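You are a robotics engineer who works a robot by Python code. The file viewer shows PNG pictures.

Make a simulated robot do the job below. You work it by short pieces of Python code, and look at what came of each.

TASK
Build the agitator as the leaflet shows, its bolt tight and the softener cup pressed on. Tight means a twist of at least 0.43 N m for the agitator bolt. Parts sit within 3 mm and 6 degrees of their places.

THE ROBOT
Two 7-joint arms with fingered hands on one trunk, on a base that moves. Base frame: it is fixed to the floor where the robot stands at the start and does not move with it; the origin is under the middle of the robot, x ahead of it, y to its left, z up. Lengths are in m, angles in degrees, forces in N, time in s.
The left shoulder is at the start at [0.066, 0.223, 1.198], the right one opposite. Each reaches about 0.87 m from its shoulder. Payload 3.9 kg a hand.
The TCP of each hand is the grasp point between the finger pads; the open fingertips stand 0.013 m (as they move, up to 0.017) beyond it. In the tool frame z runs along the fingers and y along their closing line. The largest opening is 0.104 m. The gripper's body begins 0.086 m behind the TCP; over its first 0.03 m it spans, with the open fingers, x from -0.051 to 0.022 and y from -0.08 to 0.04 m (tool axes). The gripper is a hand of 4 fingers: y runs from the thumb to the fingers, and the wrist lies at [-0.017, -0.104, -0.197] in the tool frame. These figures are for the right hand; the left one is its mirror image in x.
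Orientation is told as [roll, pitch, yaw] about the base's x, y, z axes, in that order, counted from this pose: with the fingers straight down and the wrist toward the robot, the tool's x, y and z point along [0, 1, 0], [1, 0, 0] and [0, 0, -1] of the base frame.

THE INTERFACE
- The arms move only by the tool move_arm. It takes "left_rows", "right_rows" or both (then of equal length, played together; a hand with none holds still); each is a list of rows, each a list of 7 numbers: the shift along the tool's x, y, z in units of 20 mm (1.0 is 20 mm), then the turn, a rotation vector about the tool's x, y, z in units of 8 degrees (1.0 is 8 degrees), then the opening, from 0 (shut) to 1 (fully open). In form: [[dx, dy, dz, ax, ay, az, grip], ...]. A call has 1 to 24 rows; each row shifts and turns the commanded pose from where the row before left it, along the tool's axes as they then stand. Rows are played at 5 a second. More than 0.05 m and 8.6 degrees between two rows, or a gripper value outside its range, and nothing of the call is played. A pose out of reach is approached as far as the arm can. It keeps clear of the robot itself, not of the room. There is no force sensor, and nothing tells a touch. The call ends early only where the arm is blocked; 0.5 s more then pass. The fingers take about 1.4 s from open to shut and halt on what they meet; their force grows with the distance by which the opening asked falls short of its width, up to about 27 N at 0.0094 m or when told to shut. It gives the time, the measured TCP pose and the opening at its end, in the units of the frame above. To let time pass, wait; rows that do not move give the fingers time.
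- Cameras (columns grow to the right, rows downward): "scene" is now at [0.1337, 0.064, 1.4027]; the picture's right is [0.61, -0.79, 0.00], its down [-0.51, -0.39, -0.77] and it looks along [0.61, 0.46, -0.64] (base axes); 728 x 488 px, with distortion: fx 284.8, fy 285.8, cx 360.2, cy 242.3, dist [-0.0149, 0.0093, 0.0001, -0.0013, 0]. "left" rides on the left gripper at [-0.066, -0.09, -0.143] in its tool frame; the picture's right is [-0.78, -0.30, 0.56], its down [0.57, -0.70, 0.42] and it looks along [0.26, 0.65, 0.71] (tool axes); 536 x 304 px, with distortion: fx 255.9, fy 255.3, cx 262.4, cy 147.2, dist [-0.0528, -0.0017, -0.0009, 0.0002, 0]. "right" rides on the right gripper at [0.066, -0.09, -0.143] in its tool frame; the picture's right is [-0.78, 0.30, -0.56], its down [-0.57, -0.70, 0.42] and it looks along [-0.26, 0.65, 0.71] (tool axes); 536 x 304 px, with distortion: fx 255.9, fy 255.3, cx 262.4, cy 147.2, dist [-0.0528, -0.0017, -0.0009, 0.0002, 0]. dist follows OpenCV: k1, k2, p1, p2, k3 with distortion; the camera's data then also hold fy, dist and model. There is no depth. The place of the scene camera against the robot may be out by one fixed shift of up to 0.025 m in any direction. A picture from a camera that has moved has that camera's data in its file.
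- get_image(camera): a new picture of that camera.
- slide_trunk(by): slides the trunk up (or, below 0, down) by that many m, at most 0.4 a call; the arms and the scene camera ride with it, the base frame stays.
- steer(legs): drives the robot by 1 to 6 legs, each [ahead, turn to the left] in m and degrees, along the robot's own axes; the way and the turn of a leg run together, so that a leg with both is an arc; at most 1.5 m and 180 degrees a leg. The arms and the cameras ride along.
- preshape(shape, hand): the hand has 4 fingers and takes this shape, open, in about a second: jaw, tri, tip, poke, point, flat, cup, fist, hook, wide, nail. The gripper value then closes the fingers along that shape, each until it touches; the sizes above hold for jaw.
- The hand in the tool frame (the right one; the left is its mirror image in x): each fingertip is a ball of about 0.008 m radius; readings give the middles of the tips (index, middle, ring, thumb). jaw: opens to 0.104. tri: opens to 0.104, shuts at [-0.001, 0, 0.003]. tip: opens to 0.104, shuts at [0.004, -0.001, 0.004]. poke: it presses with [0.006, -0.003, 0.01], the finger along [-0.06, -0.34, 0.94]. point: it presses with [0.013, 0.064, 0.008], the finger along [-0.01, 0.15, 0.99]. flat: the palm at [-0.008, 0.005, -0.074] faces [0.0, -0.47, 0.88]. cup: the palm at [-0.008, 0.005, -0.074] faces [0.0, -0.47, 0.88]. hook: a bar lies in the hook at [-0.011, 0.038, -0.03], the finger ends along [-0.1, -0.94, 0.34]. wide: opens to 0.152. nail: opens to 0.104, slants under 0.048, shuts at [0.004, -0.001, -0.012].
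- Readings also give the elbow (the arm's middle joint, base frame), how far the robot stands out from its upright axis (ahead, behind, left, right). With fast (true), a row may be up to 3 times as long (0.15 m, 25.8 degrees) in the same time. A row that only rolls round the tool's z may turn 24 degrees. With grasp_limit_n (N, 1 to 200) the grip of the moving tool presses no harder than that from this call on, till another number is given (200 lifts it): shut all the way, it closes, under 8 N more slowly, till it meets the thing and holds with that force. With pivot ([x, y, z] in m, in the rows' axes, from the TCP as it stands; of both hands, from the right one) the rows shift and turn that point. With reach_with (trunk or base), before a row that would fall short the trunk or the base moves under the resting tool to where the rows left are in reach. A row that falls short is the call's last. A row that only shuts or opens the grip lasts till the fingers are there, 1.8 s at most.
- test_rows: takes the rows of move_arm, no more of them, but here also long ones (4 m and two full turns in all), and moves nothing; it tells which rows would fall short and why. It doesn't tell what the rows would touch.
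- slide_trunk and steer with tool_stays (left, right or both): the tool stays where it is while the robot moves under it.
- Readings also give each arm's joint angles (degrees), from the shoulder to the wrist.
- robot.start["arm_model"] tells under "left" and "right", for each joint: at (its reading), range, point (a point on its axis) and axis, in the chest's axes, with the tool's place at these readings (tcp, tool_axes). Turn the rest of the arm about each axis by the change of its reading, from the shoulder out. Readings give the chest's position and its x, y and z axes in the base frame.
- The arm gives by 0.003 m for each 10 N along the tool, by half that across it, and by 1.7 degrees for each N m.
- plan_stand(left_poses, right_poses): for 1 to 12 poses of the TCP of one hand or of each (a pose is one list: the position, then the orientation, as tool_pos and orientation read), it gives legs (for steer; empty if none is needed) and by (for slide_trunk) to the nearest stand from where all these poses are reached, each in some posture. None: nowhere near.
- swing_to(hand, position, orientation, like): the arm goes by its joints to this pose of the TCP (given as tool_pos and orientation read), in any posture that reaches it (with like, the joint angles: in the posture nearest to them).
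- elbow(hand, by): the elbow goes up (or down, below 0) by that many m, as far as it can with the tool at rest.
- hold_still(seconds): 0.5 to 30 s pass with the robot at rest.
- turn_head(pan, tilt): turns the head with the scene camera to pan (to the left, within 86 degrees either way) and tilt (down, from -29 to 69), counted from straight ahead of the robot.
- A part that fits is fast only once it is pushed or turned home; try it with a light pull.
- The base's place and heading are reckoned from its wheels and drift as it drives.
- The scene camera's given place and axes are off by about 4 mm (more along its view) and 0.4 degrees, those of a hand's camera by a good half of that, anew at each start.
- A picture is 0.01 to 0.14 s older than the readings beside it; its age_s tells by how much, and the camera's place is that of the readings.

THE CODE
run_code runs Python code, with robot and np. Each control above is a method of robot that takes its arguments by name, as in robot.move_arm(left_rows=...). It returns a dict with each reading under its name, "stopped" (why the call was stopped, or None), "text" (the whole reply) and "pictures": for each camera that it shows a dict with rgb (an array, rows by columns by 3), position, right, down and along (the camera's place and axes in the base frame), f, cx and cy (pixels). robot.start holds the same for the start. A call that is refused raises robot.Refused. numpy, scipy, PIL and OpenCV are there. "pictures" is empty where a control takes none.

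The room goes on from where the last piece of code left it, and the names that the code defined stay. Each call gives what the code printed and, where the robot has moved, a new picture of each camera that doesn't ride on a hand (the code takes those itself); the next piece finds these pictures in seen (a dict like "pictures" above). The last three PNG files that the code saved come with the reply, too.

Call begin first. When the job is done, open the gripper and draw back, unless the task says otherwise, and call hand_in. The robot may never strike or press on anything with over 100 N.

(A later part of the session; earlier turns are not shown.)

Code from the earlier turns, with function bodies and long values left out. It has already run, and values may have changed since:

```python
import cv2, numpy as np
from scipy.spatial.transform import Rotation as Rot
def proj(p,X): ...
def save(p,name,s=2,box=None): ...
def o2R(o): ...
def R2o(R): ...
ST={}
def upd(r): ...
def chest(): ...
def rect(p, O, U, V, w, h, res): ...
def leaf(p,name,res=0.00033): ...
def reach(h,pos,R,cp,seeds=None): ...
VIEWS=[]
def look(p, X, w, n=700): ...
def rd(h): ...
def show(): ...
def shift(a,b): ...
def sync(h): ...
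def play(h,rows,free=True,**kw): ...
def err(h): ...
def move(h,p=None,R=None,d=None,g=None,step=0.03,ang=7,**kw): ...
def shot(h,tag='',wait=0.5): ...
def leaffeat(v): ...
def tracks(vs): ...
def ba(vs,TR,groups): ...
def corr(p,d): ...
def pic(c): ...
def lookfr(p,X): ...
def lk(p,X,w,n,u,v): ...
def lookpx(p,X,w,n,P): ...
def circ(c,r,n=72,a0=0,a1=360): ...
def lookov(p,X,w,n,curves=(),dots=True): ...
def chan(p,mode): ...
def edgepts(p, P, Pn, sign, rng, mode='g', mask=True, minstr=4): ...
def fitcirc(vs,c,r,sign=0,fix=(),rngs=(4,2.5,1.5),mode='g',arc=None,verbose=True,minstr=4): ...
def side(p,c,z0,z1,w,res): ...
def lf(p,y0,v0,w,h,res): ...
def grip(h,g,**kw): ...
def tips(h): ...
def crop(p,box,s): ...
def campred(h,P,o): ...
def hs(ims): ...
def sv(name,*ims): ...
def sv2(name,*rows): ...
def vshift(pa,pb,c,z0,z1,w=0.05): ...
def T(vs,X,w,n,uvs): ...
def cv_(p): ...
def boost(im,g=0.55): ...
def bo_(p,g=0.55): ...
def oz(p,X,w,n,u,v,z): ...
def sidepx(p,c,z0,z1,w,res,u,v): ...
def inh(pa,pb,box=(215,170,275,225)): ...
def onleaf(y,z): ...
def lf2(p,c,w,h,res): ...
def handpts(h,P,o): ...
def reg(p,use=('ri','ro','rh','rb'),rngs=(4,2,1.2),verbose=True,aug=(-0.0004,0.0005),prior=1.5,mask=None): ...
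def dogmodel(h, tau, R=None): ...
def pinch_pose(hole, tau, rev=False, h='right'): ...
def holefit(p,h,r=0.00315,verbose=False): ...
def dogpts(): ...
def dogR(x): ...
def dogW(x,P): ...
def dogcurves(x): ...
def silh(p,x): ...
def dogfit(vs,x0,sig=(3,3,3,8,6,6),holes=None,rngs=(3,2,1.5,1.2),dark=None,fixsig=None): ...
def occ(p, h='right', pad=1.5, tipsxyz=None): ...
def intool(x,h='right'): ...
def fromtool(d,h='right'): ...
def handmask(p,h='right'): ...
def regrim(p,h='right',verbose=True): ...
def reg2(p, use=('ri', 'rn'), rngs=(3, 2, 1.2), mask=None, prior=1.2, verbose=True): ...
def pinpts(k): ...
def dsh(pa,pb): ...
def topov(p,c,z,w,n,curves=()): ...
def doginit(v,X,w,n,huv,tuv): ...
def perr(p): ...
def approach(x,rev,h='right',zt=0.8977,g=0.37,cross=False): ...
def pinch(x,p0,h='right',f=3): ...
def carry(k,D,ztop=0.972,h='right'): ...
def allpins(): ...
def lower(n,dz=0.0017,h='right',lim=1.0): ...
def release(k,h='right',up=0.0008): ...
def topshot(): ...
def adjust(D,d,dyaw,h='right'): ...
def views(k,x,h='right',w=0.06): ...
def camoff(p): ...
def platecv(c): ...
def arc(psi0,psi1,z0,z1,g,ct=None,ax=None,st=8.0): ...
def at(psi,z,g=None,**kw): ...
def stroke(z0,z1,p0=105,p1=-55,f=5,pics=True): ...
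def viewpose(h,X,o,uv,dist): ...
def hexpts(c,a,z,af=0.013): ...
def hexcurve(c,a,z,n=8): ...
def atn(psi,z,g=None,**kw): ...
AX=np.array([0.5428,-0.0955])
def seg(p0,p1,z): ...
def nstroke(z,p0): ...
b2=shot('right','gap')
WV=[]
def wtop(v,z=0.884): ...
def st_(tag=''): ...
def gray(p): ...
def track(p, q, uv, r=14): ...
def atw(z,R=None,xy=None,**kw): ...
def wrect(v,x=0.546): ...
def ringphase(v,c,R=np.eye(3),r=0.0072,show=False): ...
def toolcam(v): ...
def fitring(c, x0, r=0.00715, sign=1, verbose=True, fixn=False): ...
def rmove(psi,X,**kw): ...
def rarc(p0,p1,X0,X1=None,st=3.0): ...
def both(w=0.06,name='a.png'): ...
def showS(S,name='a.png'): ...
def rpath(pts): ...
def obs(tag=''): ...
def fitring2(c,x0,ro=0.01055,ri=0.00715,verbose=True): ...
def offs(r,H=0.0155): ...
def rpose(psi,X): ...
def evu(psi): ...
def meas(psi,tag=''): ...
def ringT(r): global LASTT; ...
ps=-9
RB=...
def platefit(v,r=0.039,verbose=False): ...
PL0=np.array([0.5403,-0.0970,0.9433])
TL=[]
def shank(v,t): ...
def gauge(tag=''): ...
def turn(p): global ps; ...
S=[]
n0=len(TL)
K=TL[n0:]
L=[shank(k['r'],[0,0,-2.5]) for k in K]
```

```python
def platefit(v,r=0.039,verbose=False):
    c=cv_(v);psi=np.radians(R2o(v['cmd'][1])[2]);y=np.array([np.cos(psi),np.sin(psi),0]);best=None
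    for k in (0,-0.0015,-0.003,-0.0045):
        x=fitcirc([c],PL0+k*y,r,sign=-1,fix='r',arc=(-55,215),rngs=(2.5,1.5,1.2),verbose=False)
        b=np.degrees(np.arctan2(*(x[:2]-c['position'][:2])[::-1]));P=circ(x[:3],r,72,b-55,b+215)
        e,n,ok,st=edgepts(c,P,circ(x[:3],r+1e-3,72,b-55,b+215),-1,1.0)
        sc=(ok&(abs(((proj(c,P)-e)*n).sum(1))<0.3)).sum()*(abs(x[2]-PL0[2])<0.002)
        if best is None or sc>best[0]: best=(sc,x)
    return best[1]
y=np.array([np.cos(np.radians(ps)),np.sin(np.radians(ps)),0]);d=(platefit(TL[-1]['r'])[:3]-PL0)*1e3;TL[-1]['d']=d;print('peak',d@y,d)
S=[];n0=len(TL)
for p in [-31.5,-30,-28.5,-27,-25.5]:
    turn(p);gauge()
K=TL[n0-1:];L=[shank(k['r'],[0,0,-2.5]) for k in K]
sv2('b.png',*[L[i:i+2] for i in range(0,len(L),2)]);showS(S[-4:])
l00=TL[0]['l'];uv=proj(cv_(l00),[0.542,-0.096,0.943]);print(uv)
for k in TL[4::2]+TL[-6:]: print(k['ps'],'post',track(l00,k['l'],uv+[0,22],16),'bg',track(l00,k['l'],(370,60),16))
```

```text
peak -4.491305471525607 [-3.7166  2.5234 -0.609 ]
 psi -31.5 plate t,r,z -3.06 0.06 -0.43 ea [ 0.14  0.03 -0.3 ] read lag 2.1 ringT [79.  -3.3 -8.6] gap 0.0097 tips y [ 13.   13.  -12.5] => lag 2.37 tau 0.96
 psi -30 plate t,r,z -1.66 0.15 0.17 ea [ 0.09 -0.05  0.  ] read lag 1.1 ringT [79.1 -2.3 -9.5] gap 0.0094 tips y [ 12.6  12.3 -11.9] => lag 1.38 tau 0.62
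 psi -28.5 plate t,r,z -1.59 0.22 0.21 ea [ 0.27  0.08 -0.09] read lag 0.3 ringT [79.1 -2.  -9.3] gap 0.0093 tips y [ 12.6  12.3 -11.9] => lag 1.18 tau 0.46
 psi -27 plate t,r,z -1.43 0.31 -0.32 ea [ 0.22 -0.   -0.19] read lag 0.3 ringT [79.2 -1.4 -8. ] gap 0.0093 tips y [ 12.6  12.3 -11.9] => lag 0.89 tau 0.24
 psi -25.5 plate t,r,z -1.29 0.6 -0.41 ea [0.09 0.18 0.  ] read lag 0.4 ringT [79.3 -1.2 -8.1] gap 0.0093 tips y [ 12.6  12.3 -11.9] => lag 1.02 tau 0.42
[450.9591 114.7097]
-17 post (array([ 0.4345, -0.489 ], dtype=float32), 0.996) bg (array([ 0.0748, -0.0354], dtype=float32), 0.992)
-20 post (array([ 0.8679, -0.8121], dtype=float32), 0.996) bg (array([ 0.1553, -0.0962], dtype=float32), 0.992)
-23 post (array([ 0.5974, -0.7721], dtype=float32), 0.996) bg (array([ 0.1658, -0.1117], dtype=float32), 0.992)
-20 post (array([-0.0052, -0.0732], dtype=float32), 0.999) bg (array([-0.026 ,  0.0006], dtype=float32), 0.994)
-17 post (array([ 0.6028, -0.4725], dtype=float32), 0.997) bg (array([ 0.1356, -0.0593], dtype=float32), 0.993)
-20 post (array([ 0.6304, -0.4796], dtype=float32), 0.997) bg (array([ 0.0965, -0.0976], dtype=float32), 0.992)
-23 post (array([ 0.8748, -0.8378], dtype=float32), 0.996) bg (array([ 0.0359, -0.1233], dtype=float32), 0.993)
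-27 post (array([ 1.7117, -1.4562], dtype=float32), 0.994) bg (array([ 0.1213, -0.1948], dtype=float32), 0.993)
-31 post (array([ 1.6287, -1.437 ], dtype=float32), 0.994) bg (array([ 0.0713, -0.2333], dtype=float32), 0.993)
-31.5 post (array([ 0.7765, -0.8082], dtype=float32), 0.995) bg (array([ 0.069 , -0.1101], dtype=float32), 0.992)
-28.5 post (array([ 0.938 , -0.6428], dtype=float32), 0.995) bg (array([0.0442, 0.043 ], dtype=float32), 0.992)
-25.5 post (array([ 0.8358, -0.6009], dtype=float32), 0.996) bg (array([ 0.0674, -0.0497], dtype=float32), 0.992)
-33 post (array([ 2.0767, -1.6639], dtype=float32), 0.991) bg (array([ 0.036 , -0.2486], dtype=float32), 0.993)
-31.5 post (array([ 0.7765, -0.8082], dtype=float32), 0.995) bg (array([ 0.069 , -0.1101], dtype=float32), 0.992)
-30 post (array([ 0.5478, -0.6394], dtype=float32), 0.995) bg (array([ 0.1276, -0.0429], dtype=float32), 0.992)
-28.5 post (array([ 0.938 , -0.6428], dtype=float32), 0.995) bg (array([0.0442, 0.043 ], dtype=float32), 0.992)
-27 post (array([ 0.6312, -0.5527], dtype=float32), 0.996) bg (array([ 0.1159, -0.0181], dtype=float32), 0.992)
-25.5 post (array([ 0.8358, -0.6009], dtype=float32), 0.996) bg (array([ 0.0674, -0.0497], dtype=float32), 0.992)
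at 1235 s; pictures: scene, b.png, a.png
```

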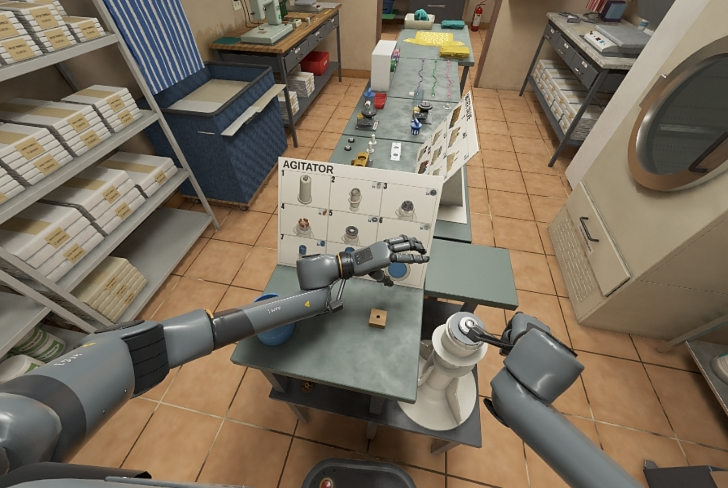

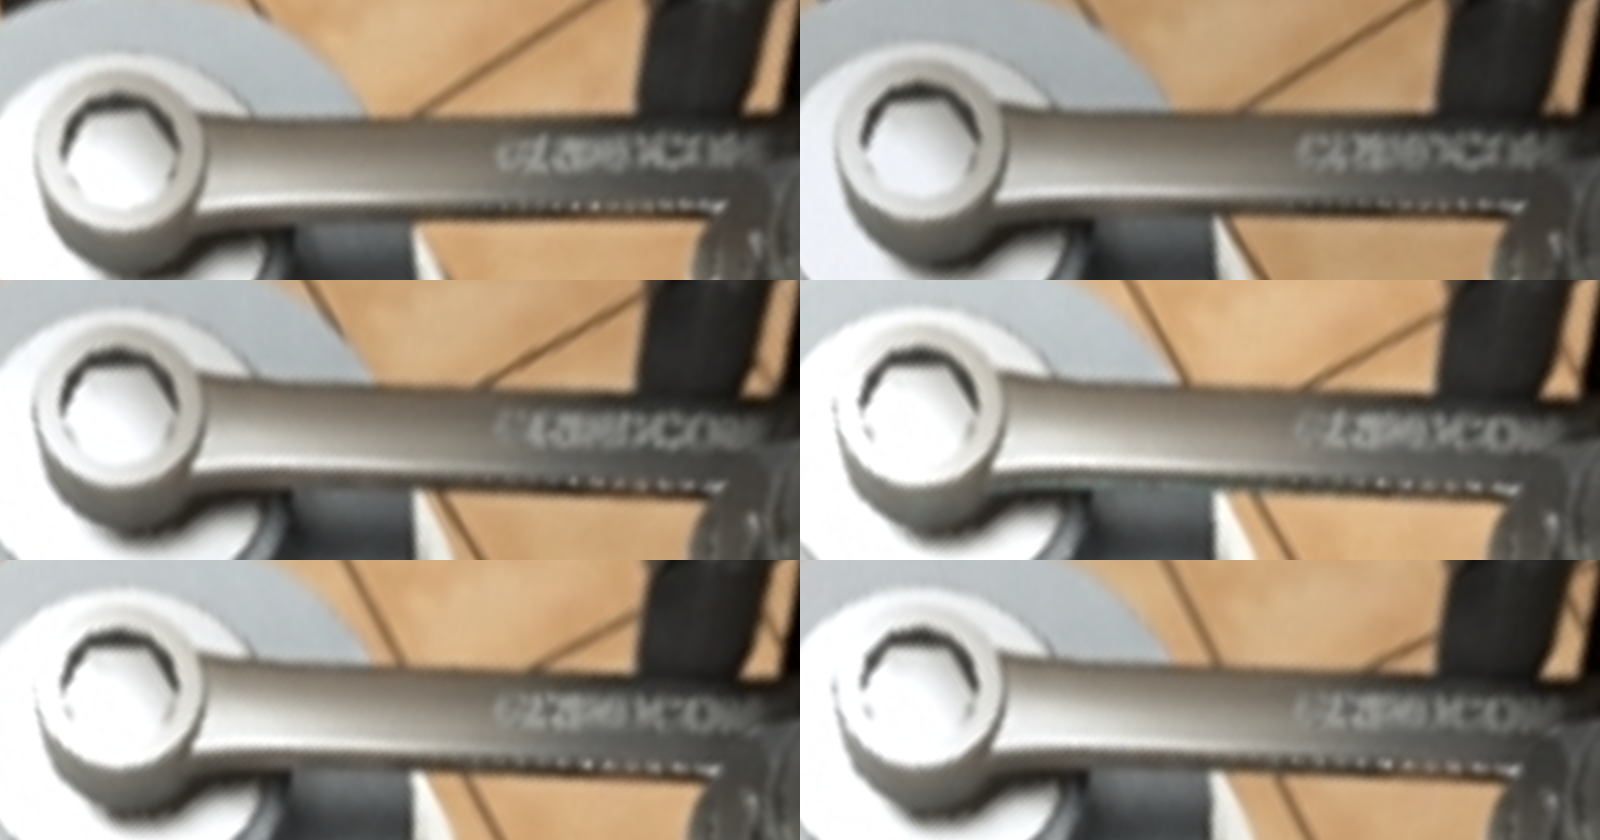

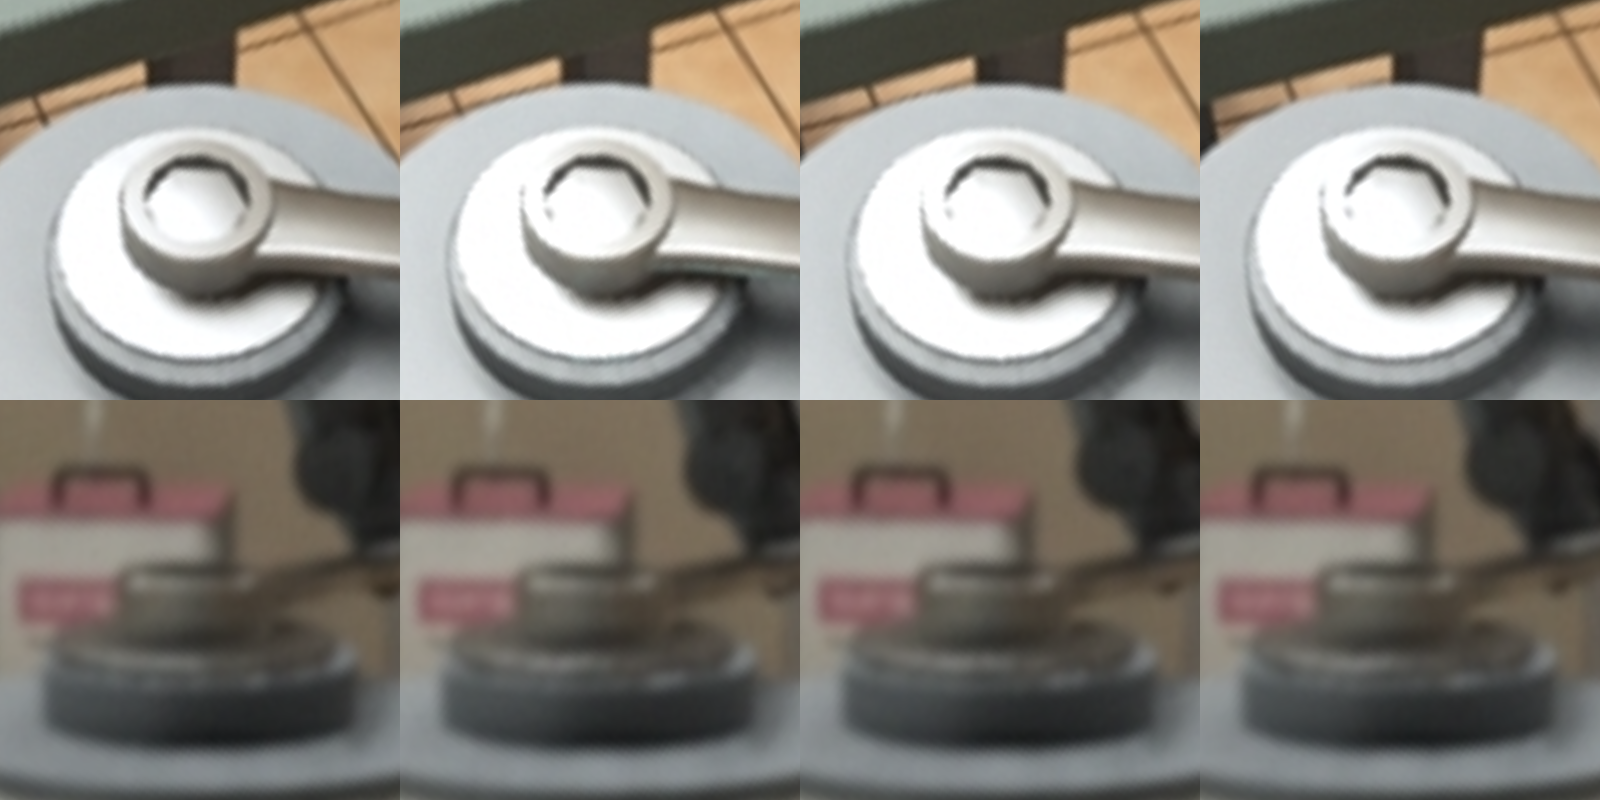

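```python
S=[];turn(-23.5)
for lev,dz in [(0,-0.006),(0,-0.003),(0,0.0),(0,0.004)]:
    LEV=lev;DZ=dz;rmove(ps,RB+[0,0,DZ],ang=0.6,step=0.001);r=shot('right','off');l=shot('left','off',0);S.append((r,l));print(dz,ringT(r).round(1),ST['right_finger_gap'],err('right'))
showS(S)
```

```text
-0.006 [79.7  2.  -2.4] 0.0093 (array([ 0.5,  1.1, -1.5]), array([-0.1 ,  0.26, -0.21]))
-0.003 [79.9  2.7 -1.8] 0.0093 (array([ 0. ,  0.8, -2. ]), array([-0.1 ,  0.26, -0.21]))
0.0 [80.4  4.   2.6] 0.0093 (array([ 1.1,  0.8, -2.7]), array([-0.1 ,  0.26, -0.11]))
0.004 [80.3  4.   6.5] 0.0091 (array([ 0.3, -0. , -2. ]), array([-0.1 ,  0.26, -0.21]))
at 1242 s; pictures: scene, a.png
```

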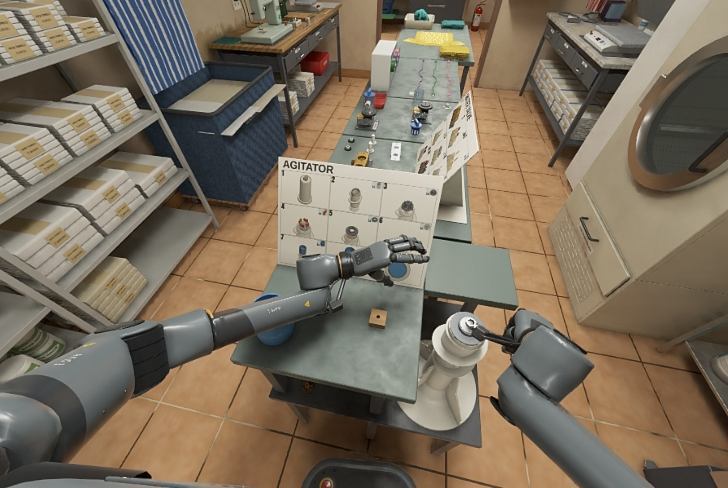

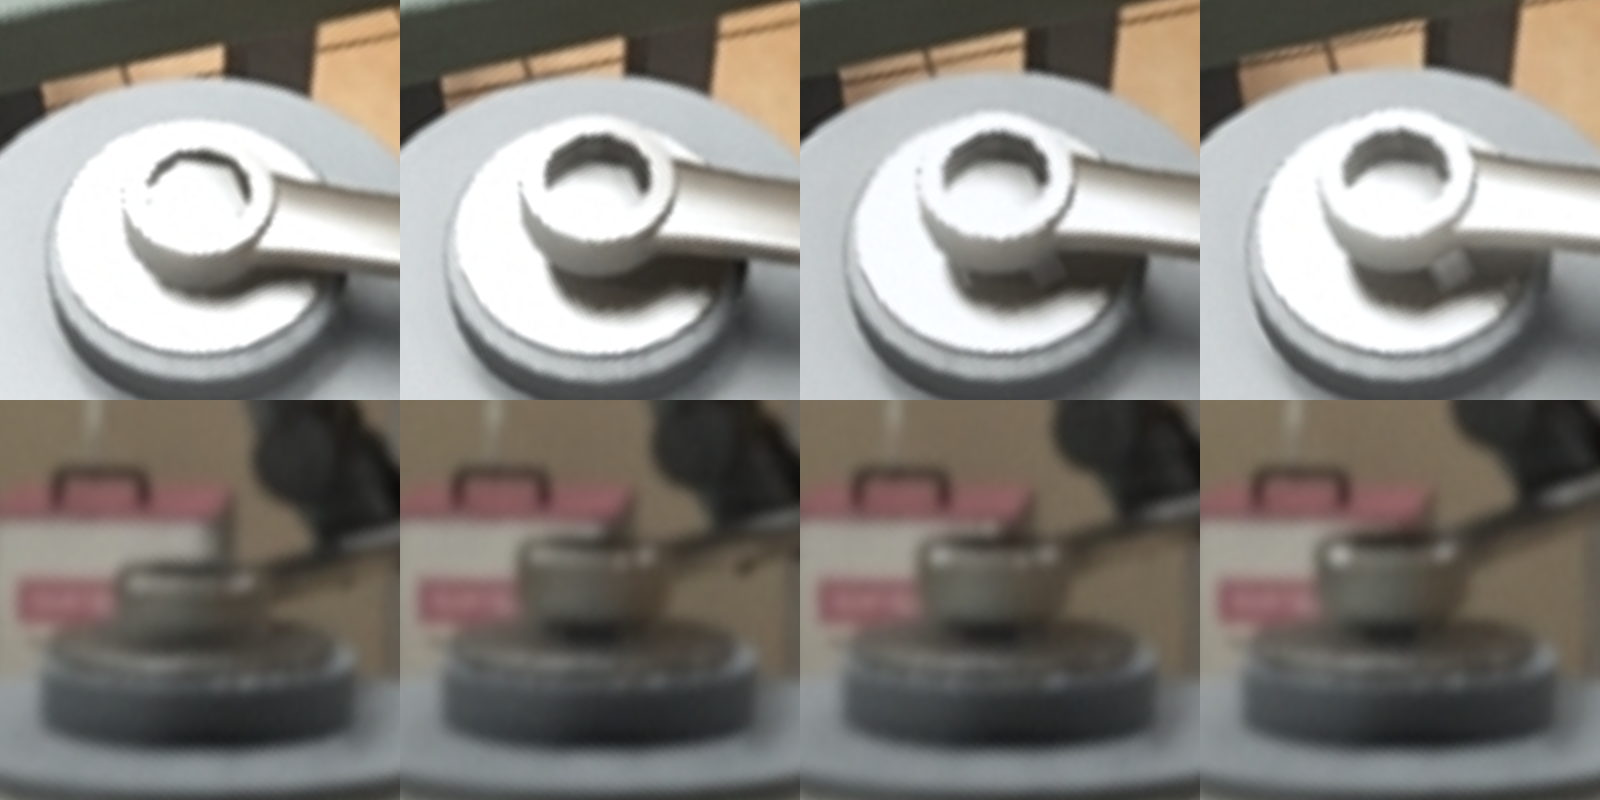

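```python
S=[]
def offobs(tag):
    r=shot('right','off');l=shot('left','off',0);S.append((r,l));t=ringT(r);print(tag,t.round(1),ST['right_finger_gap'],err('right'));return t
LEV=-3;DZ=-0.001;rmove(ps,RB+[0,0,DZ],ang=0.6,step=0.001);offobs('level')
turn(-22);turn(-24.5);turn(-23);offobs('rock')
DZ=0.002;LEV=-4;rmove(ps,RB+[0,0,DZ],ang=0.6,step=0.001);offobs('up')
showS(S)
```

```text
level [79.3  3.  -5. ] 0.0091 (array([ 0.9, -0.3, -2.1]), array([ 0.03,  0.31, -0.4 ]))
rock [79.   2.1 -4.4] 0.0093 (array([ 0.6, -1.3, -1.4]), array([-0.14,  0.17, -0.21]))
up [79.2  2.8 -0.9] 0.0094 (array([-0.4, -0.2, -0.6]), array([-0.05,  0.13, -0.3 ]))
at 1249 s; pictures: scene, a.png
```

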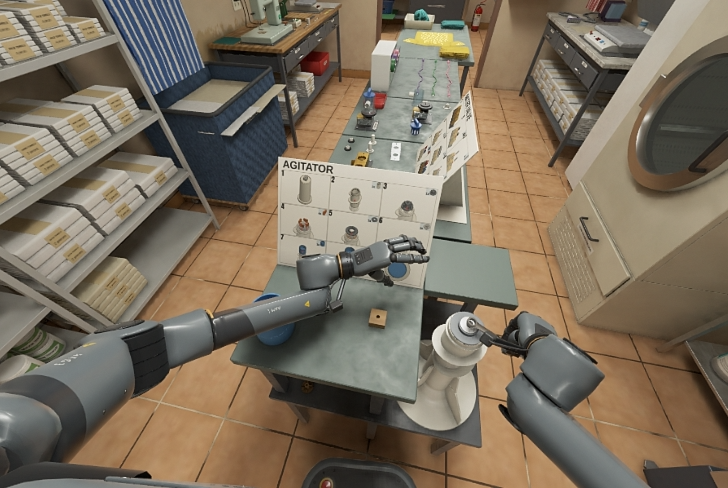

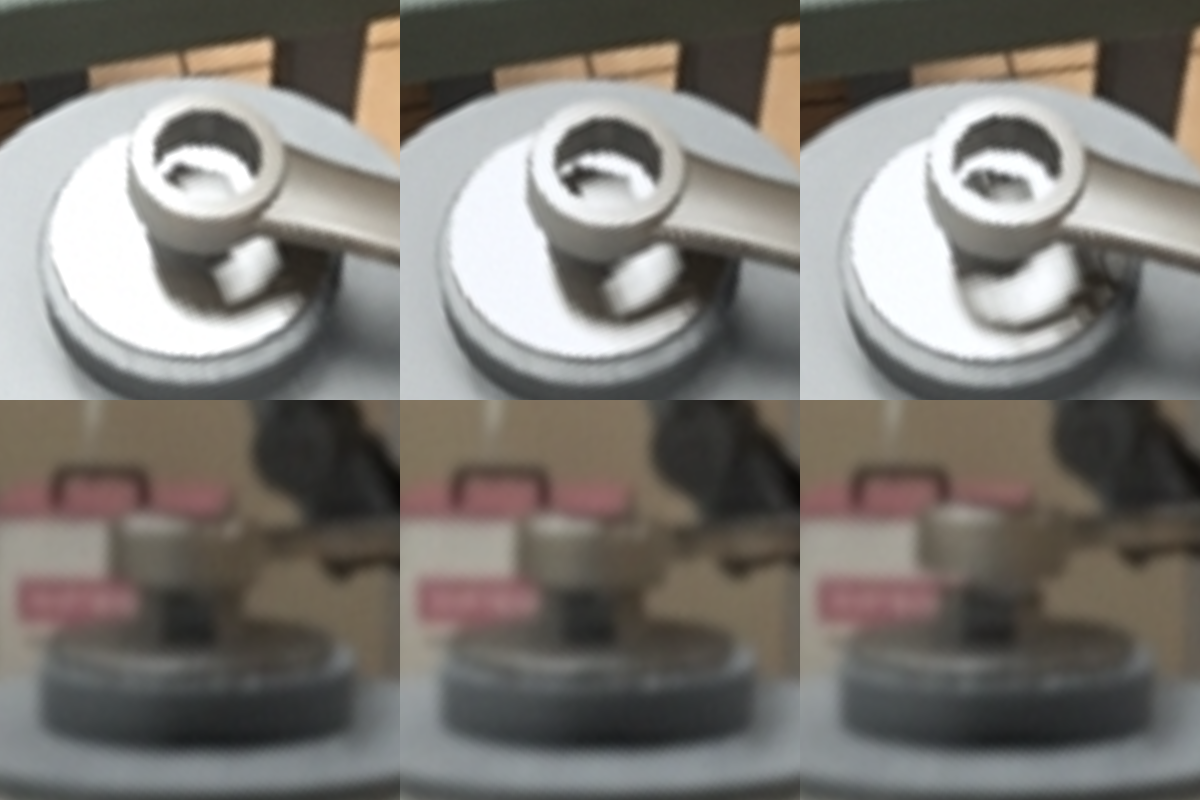

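```python
LEV=0;rmove(ps,RB+[0,0,0.045],step=0.008)
lh=shot('left','hex');sv('b.png',side(lh,AX,0.925,0.965,0.09,0.0001))
move('left',[0.58,0.25,1.08],[0,-30,-70]);move('left',[0.56,0.52,1.10],[0,-15,0])
move('right',[0.53,-0.13,1.02],[0,-2.6,0],step=0.02);move('right',[0.59,0.14,1.0],step=0.02)
move('right',[0.609,0.176,0.93],step=0.015);r=shot('right','back');print(ringT(r),err('right'),ST['right_finger_gap']);save(r,'a.png',2)
```

```text
[79.2468  2.7077 -5.5898] (array([ 2.1,  1.2, -1.9]), array([-0.1,  0.1,  0.1])) 0.01
at 1263 s; pictures: scene, b.png, a.png
```

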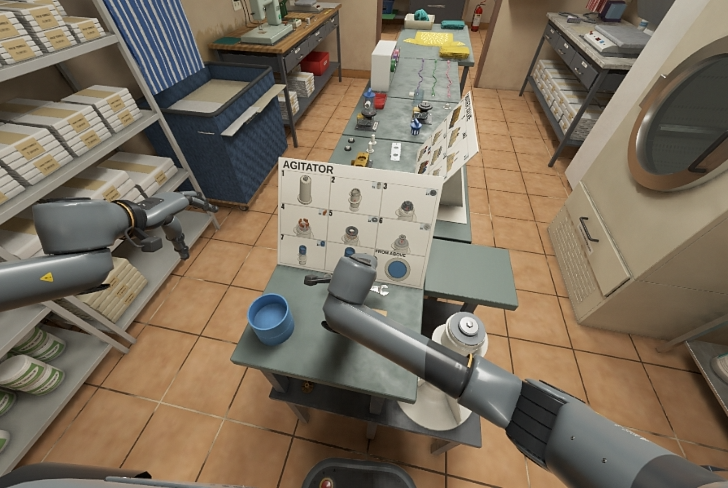

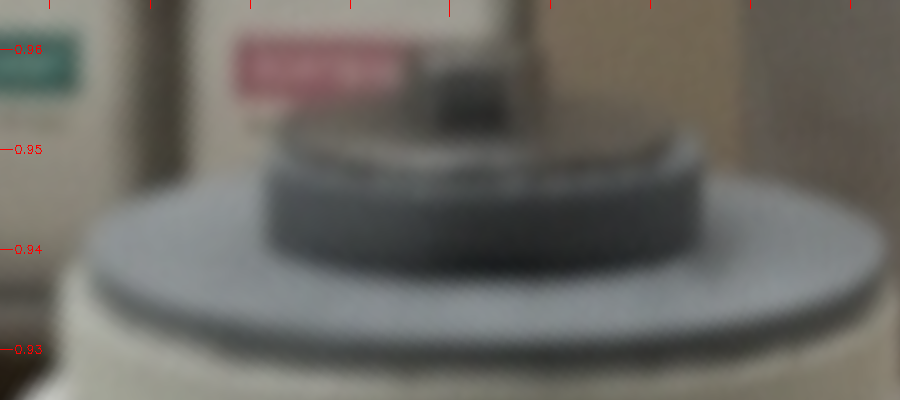

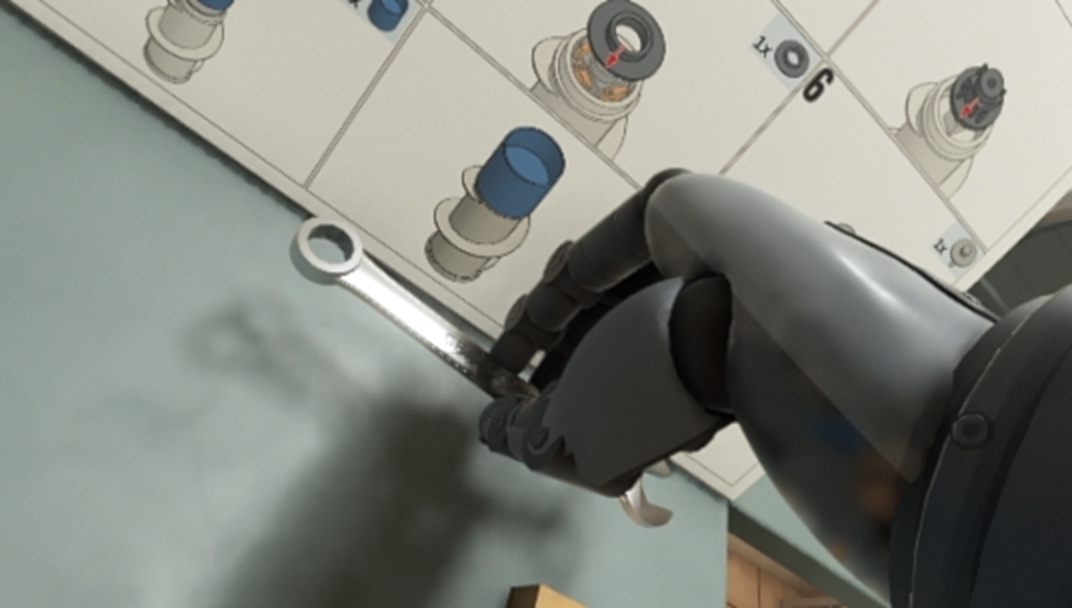

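```python
Rb=Rot.from_euler('x',-2.5,degrees=True).as_matrix()@o2R([0,-2.6,2])
move('right',[0.6075,0.176,0.905],Rb,step=0.008);move('right',[0.6075,0.176,0.897],step=0.003);upd(robot.hold_still(seconds=0.5));st_()
move('right',[0.6075,0.176,0.894],step=0.002);r=shot('right','back');st_()
grip('right',0,grasp_limit_n=3);upd(robot.hold_still(seconds=0.5))
play('right',[[0,0,0,0,0,0,g] for g in (0.07,0.10,0.13,0.16,0.19,0.22,0.25,0.27)]);r2=shot('right','back');st_()
move('right',d=[0,0,0.02],step=0.007);move('right',[0.59,0.06,0.97],[0,0,10]);r3=shot('right','back');print(err('right'))
sv('a.png',*[crop(a,(110,100,350,280),3) for a in (r,r2)]);sv2('b.png',[wtop(cv_(WV[0]))],[wtop(r3)])
```

```text
gap 0.01 [[7.9, 12.6, 3.1], [-10.3, 12.5, 3.4], [1.2, -11.9, 3.9]] (array([-0.1, -0.9, -2.2]), array([-0.  ,  0.11, -0.11]))
 gap 0.01 [[7.9, 12.6, 3.1], [-10.3, 12.5, 3.4], [-0.8, -12.4, 2.5]] (array([ 0.2, -0.7, -0.4]), array([ 0.1 , -0.09, -0.11]))
 gap 0.028 [[9.0, 22.2, 4.6], [-10.5, 21.3, 4.1], [0.3, -25.3, 3.3]] (array([-0.2, -0.5,  1.3]), array([ 0.1 ,  0.11, -0.01]))
(array([-0.5,  0.4, -0.6]), array([ 0.08,  0.12, -0.4 ]))
at 1275 s; pictures: scene, a.png, b.png
```

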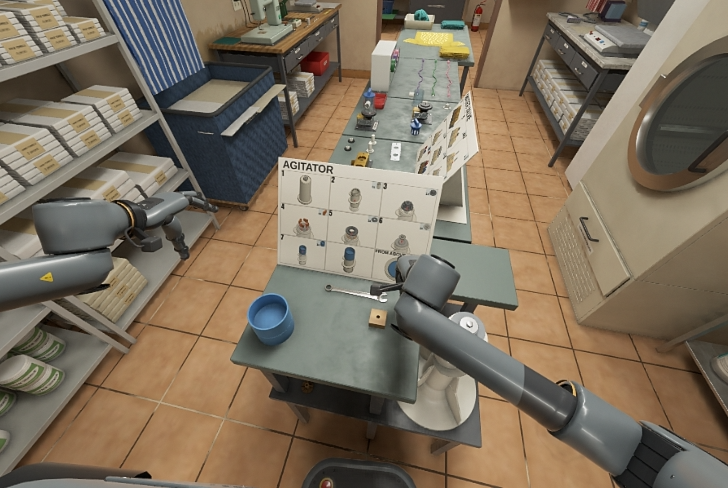

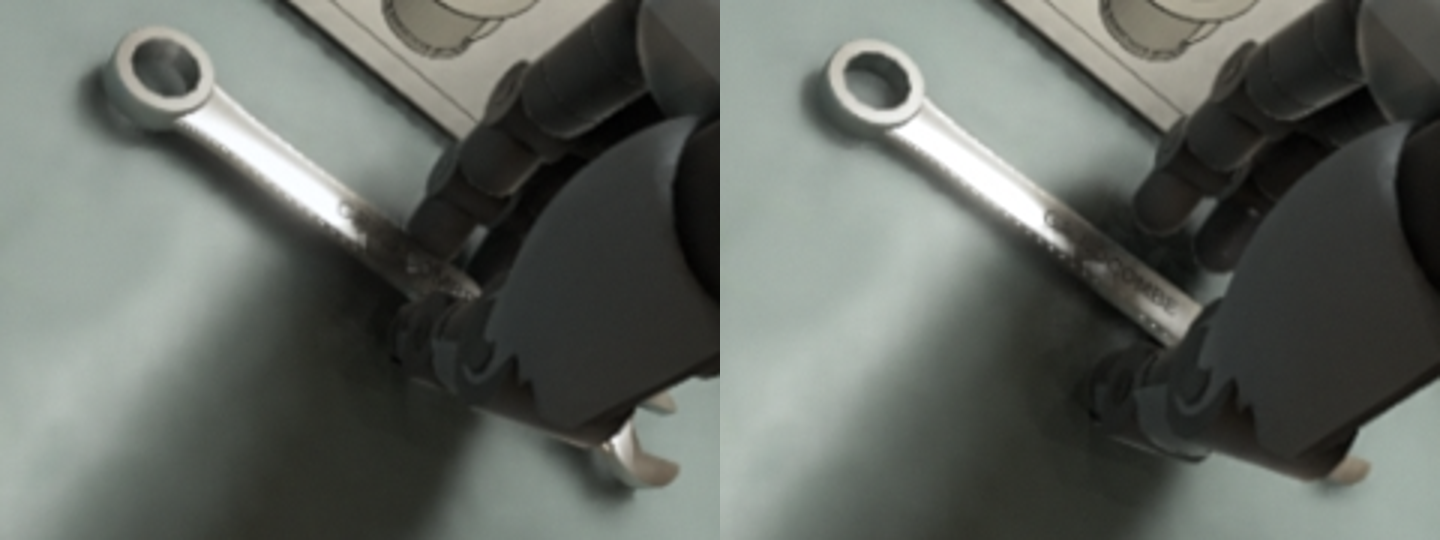

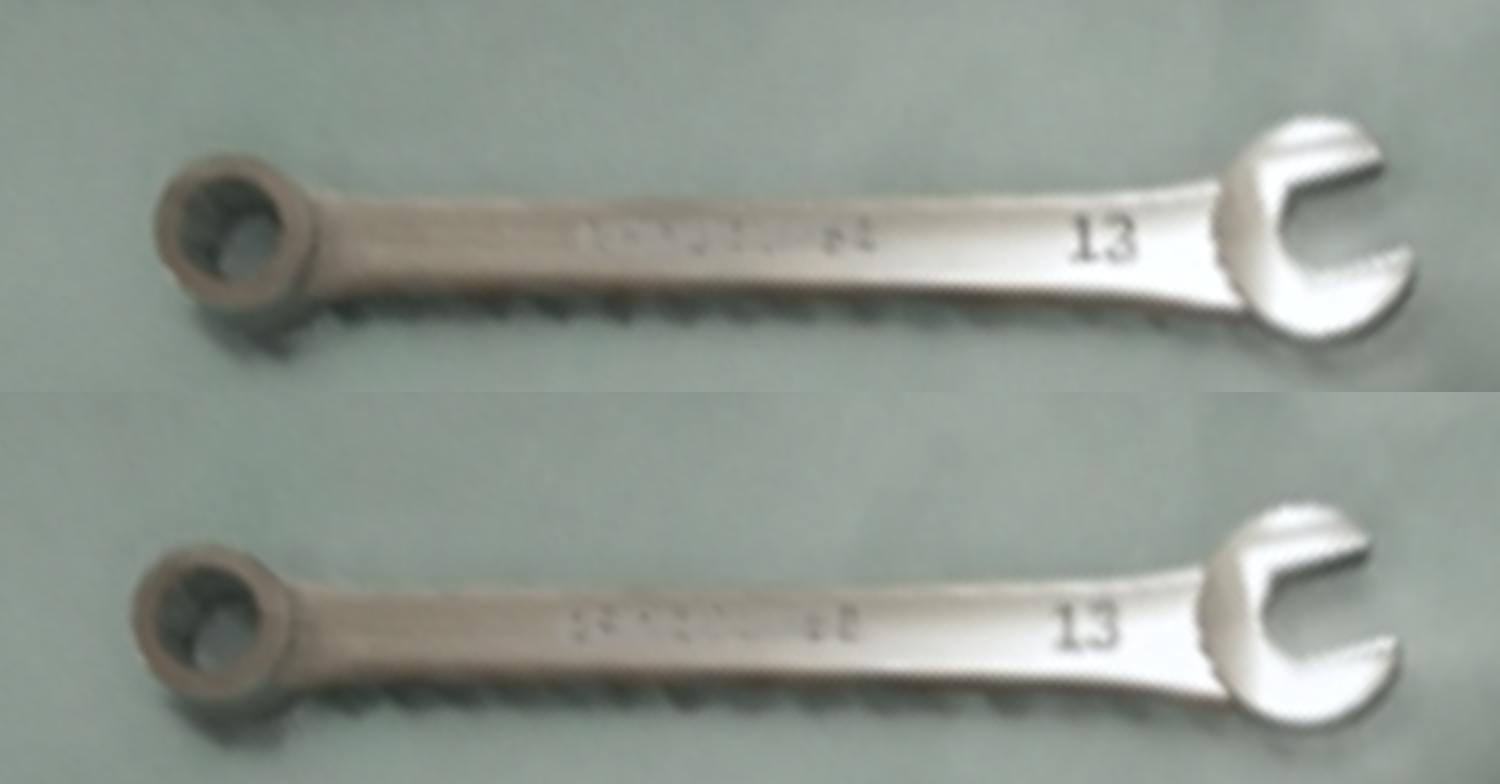

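```python
move('right',[0.59,0.04,1.04],[0,0,10]);move('right',[0.60,-0.14,1.04],[0,-20,20]);move('right',[0.64,-0.18,1.02],[0,-45,30])
move('right',[0.6295,-0.156,0.955],[0,-52,30]);b3=shot('right','gap');print(err('right'))
sv2('a.png',[side(b2,AX,0.905,0.962,0.1,0.0001)],[side(b3,AX,0.905,0.962,0.1,0.0001)])
move('right',[0.64,-0.18,1.04],[0,-45,30]);move('right',[0.56,-0.02,1.07],[0,-10,30])
for o,uv,dist in [([0,-10,50],(150,150),0.22),([0,0,70],(150,170),0.2),([0,0,30],(120,170),0.2),([0,-40,60],(130,130),0.2)]:
    P,C,d=viewpose('right',[0.478,0.357,0.93],o,uv,dist);print(o,P.round(3),'cam',C.round(3),d.round(2),reach('right',P,o2R(o),chest()[0],seeds=[ST['right_joint angles']]))
```

```text
(array([ 0.9,  0.3, -0.7]), array([0.06, 0.27, 0.04]))
[0, -10, 50] [0.526 0.292 0.977] cam [0.402 0.245 1.103] [ 0.35  0.51 -0.79] [ 35.2255   7.6656 -71.6773  92.5493   6.7309 -54.4082  40.4677]
[0, 0, 70] [0.546 0.342 0.967] cam [0.453 0.277 1.112] [ 0.12  0.4  -0.91] [ 50.4971  -3.8454 -68.1881  71.5098  38.9247 -53.1559   9.9751]
[0, 0, 30] [0.537 0.293 0.97 ] cam [0.424 0.303 1.115] [ 0.27  0.27 -0.93] [ 39.1052  -1.5879 -70.8218  82.9736   5.6007 -71.3365  56.3535]
[0, -40, 60] [0.551 0.291 0.949] cam [0.412 0.182 1.   ] [ 0.33  0.88 -0.35] [ 15.2404   6.804  -60.5133  81.6285  -1.6078  -6.1573  18.3501]
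at 1283 s; pictures: scene, a.png
```

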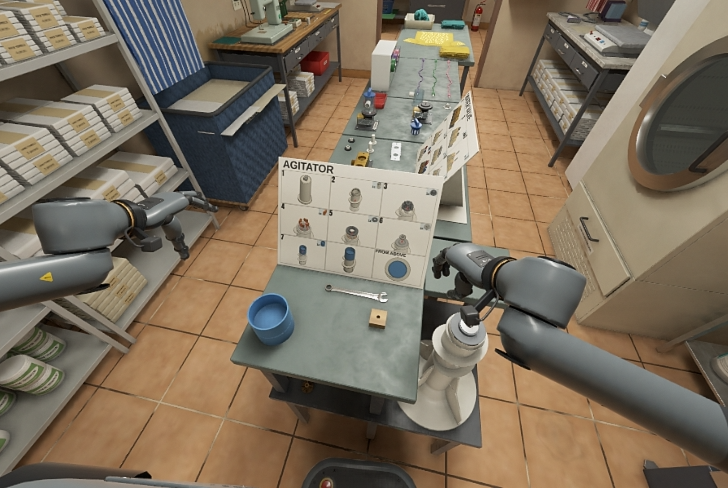

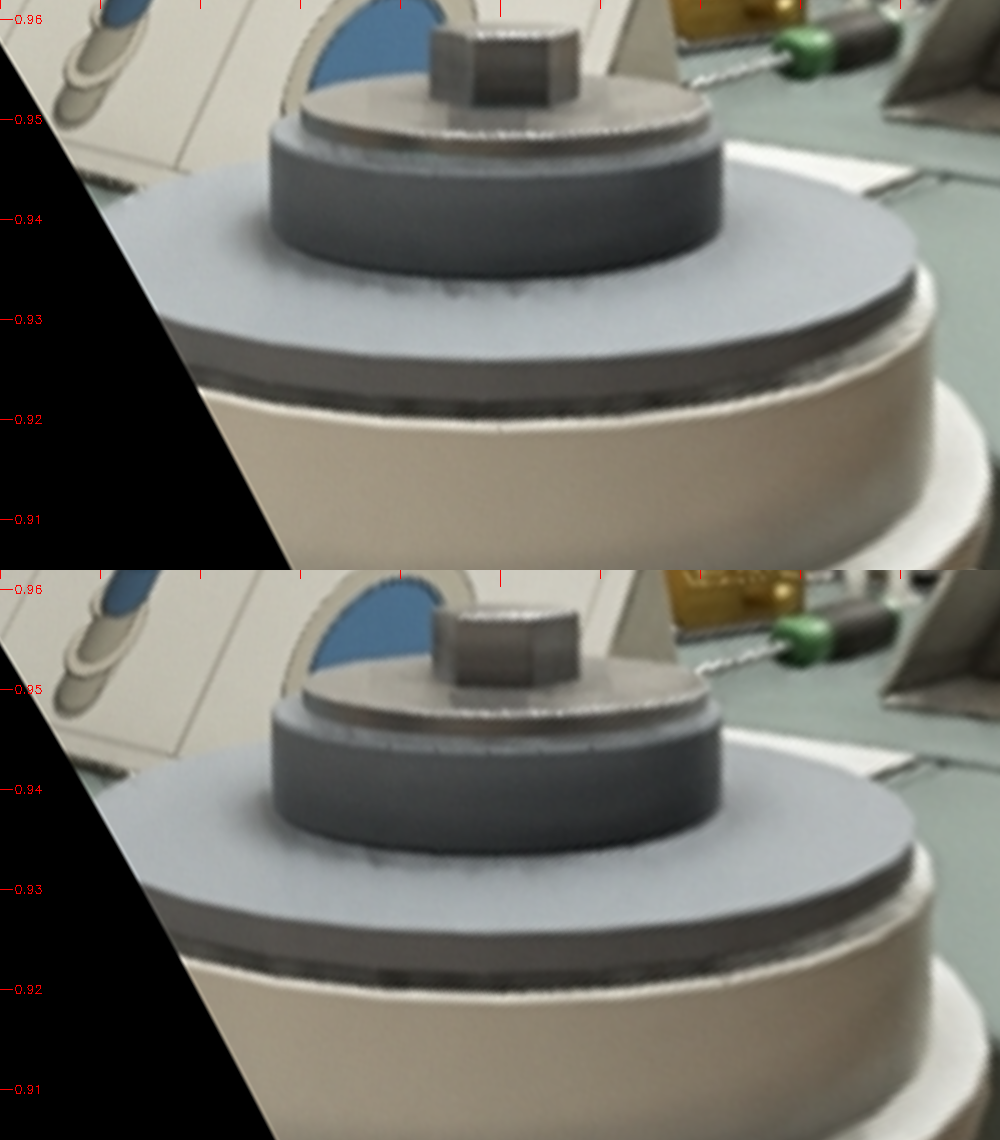

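```python
CV=[]
move('right',[0.54,0.15,1.03],[0,-20,50])
for P,o in [([0.55,0.23,0.955],[0,-40,60]),([0.53,0.26,1.0],[0,-10,50]),([0.546,0.33,1.01],[0,0,70]),([0.52,0.31,1.01],[0,0,25])]:
    move('right',P,o);CV.append(shot('right','cup'));print(err('right'))
sv2('a.png',[crop(v,(0,0,536,304),1.5) for v in CV[:2]],[crop(v,(0,0,536,304),1.5) for v in CV[2:]])
sv('b.png',side(CV[0],[0.478,0.357],0.86,0.99,0.13,0.00015))
```

```text
(array([-0.6,  0.3, -0. ]), array([-0.09,  0.05, -0.2 ]))
(array([-0.3,  0.2,  0.1]), array([0.11, 0.29, 0.15]))
(array([-0.3,  0.6,  0. ]), array([-0.12,  0.26, -0.2 ]))
(array([ 0.1,  0.8, -1.9]), array([ 0.36, -0.05, -0.1 ]))
at 1293 s; pictures: scene, a.png, b.png
```

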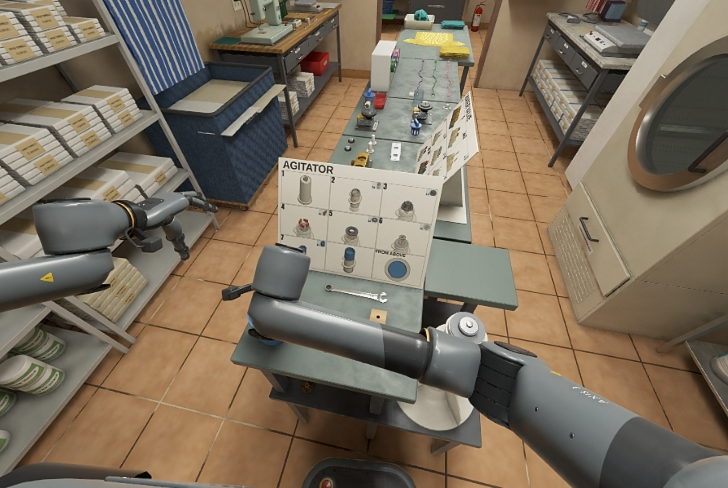

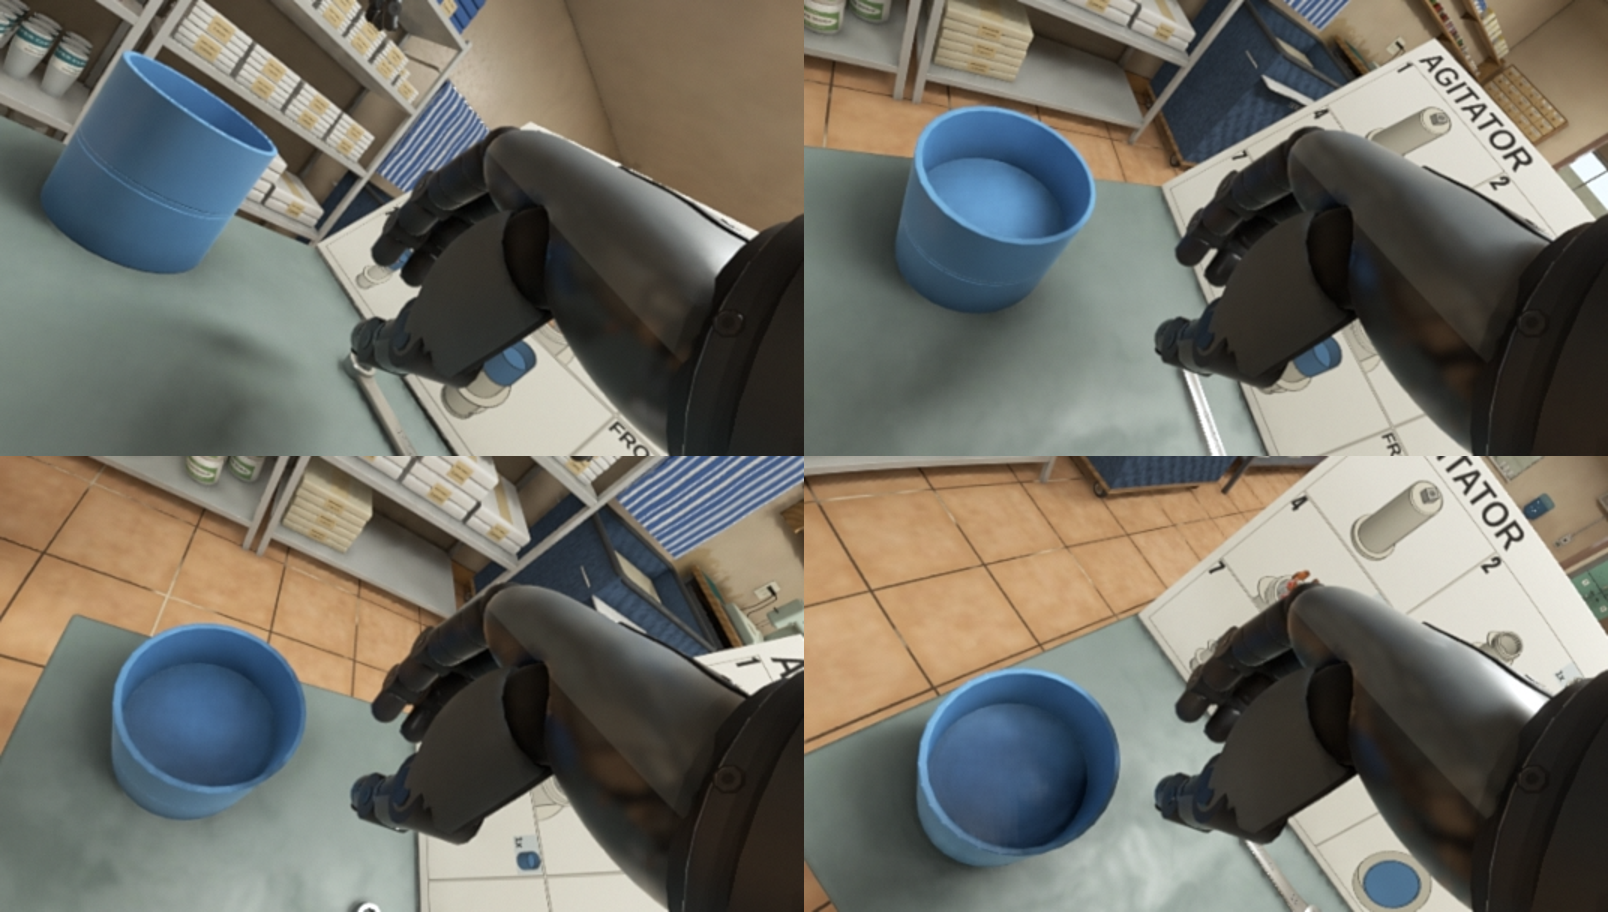

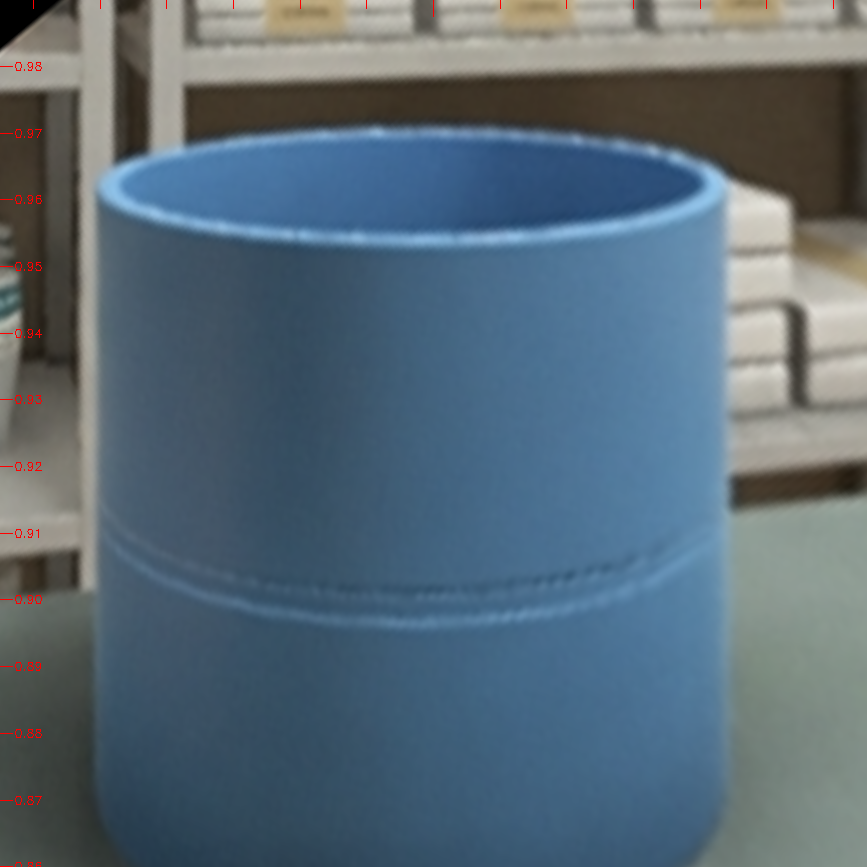

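```python
vs=[cv_(v) for v in CV]
def bl(v):
    q=dict(v);a=v['rgb'].astype(float);g=np.clip(128+(a[...,2]-a[...,0]),0,255).astype(np.uint8);q['rgb']=np.dstack([g,g,g]);return q
xo=fitcirc([bl(v) for v in vs],[0.476,0.359,0.963],0.046,sign=-1,arc=(-70,70),rngs=(6,3,1.5))
xi=fitcirc(vs[1:],xo[:3],0.0425,sign=1,rngs=(2.5,1.5))
xf=fitcirc(vs[1:],[*xo[:2],0.922],0.0425,sign=-1,arc=(-70,70),fix='xy',rngs=(5,3,1.5))
sv('a.png',*[lookov(v,[*xo[:2],0.93],0.13,520,[circ(xo[:3],xo[3]),circ(xi[:3],xi[3]),circ(xf[:3],xf[3]),circ([*xo[:2],0.881],xo[3])]) for v in vs[:3]])
def leaf(v,y,z,w,res):
    X=lambda y,z:np.array([0.1494+0.5762*z-0.0113*y,y,z]);V=X(y,z-1)-X(y,z);V/=np.linalg.norm(V);U=X(y-1,z)-X(y,z);U/=np.linalg.norm(U)
    return rect(v,X(y,z)-U*w/2-V*w/2,U,V,w,w,res)
cand=[v for v in VIEWS if v['hand']=='right' and v['tag'] in('wrench','wr','back')]
sv('b.png',leaf(cv_(WV[1]),0.22,0.93,0.09,0.00013),leaf(cv_(WV[2]),0.345,0.93,0.13,0.00019))
```

```text
circ [0.474  0.3528 0.9655 0.0451] med res px 0.2 n 288
circ [0.4741 0.3529 0.964  0.0426] med res px 0.2 n 200
circ [0.474  0.3528 0.9226 0.0424] med res px 0.2 n 139
at 1293 s; pictures: a.png, b.png
```

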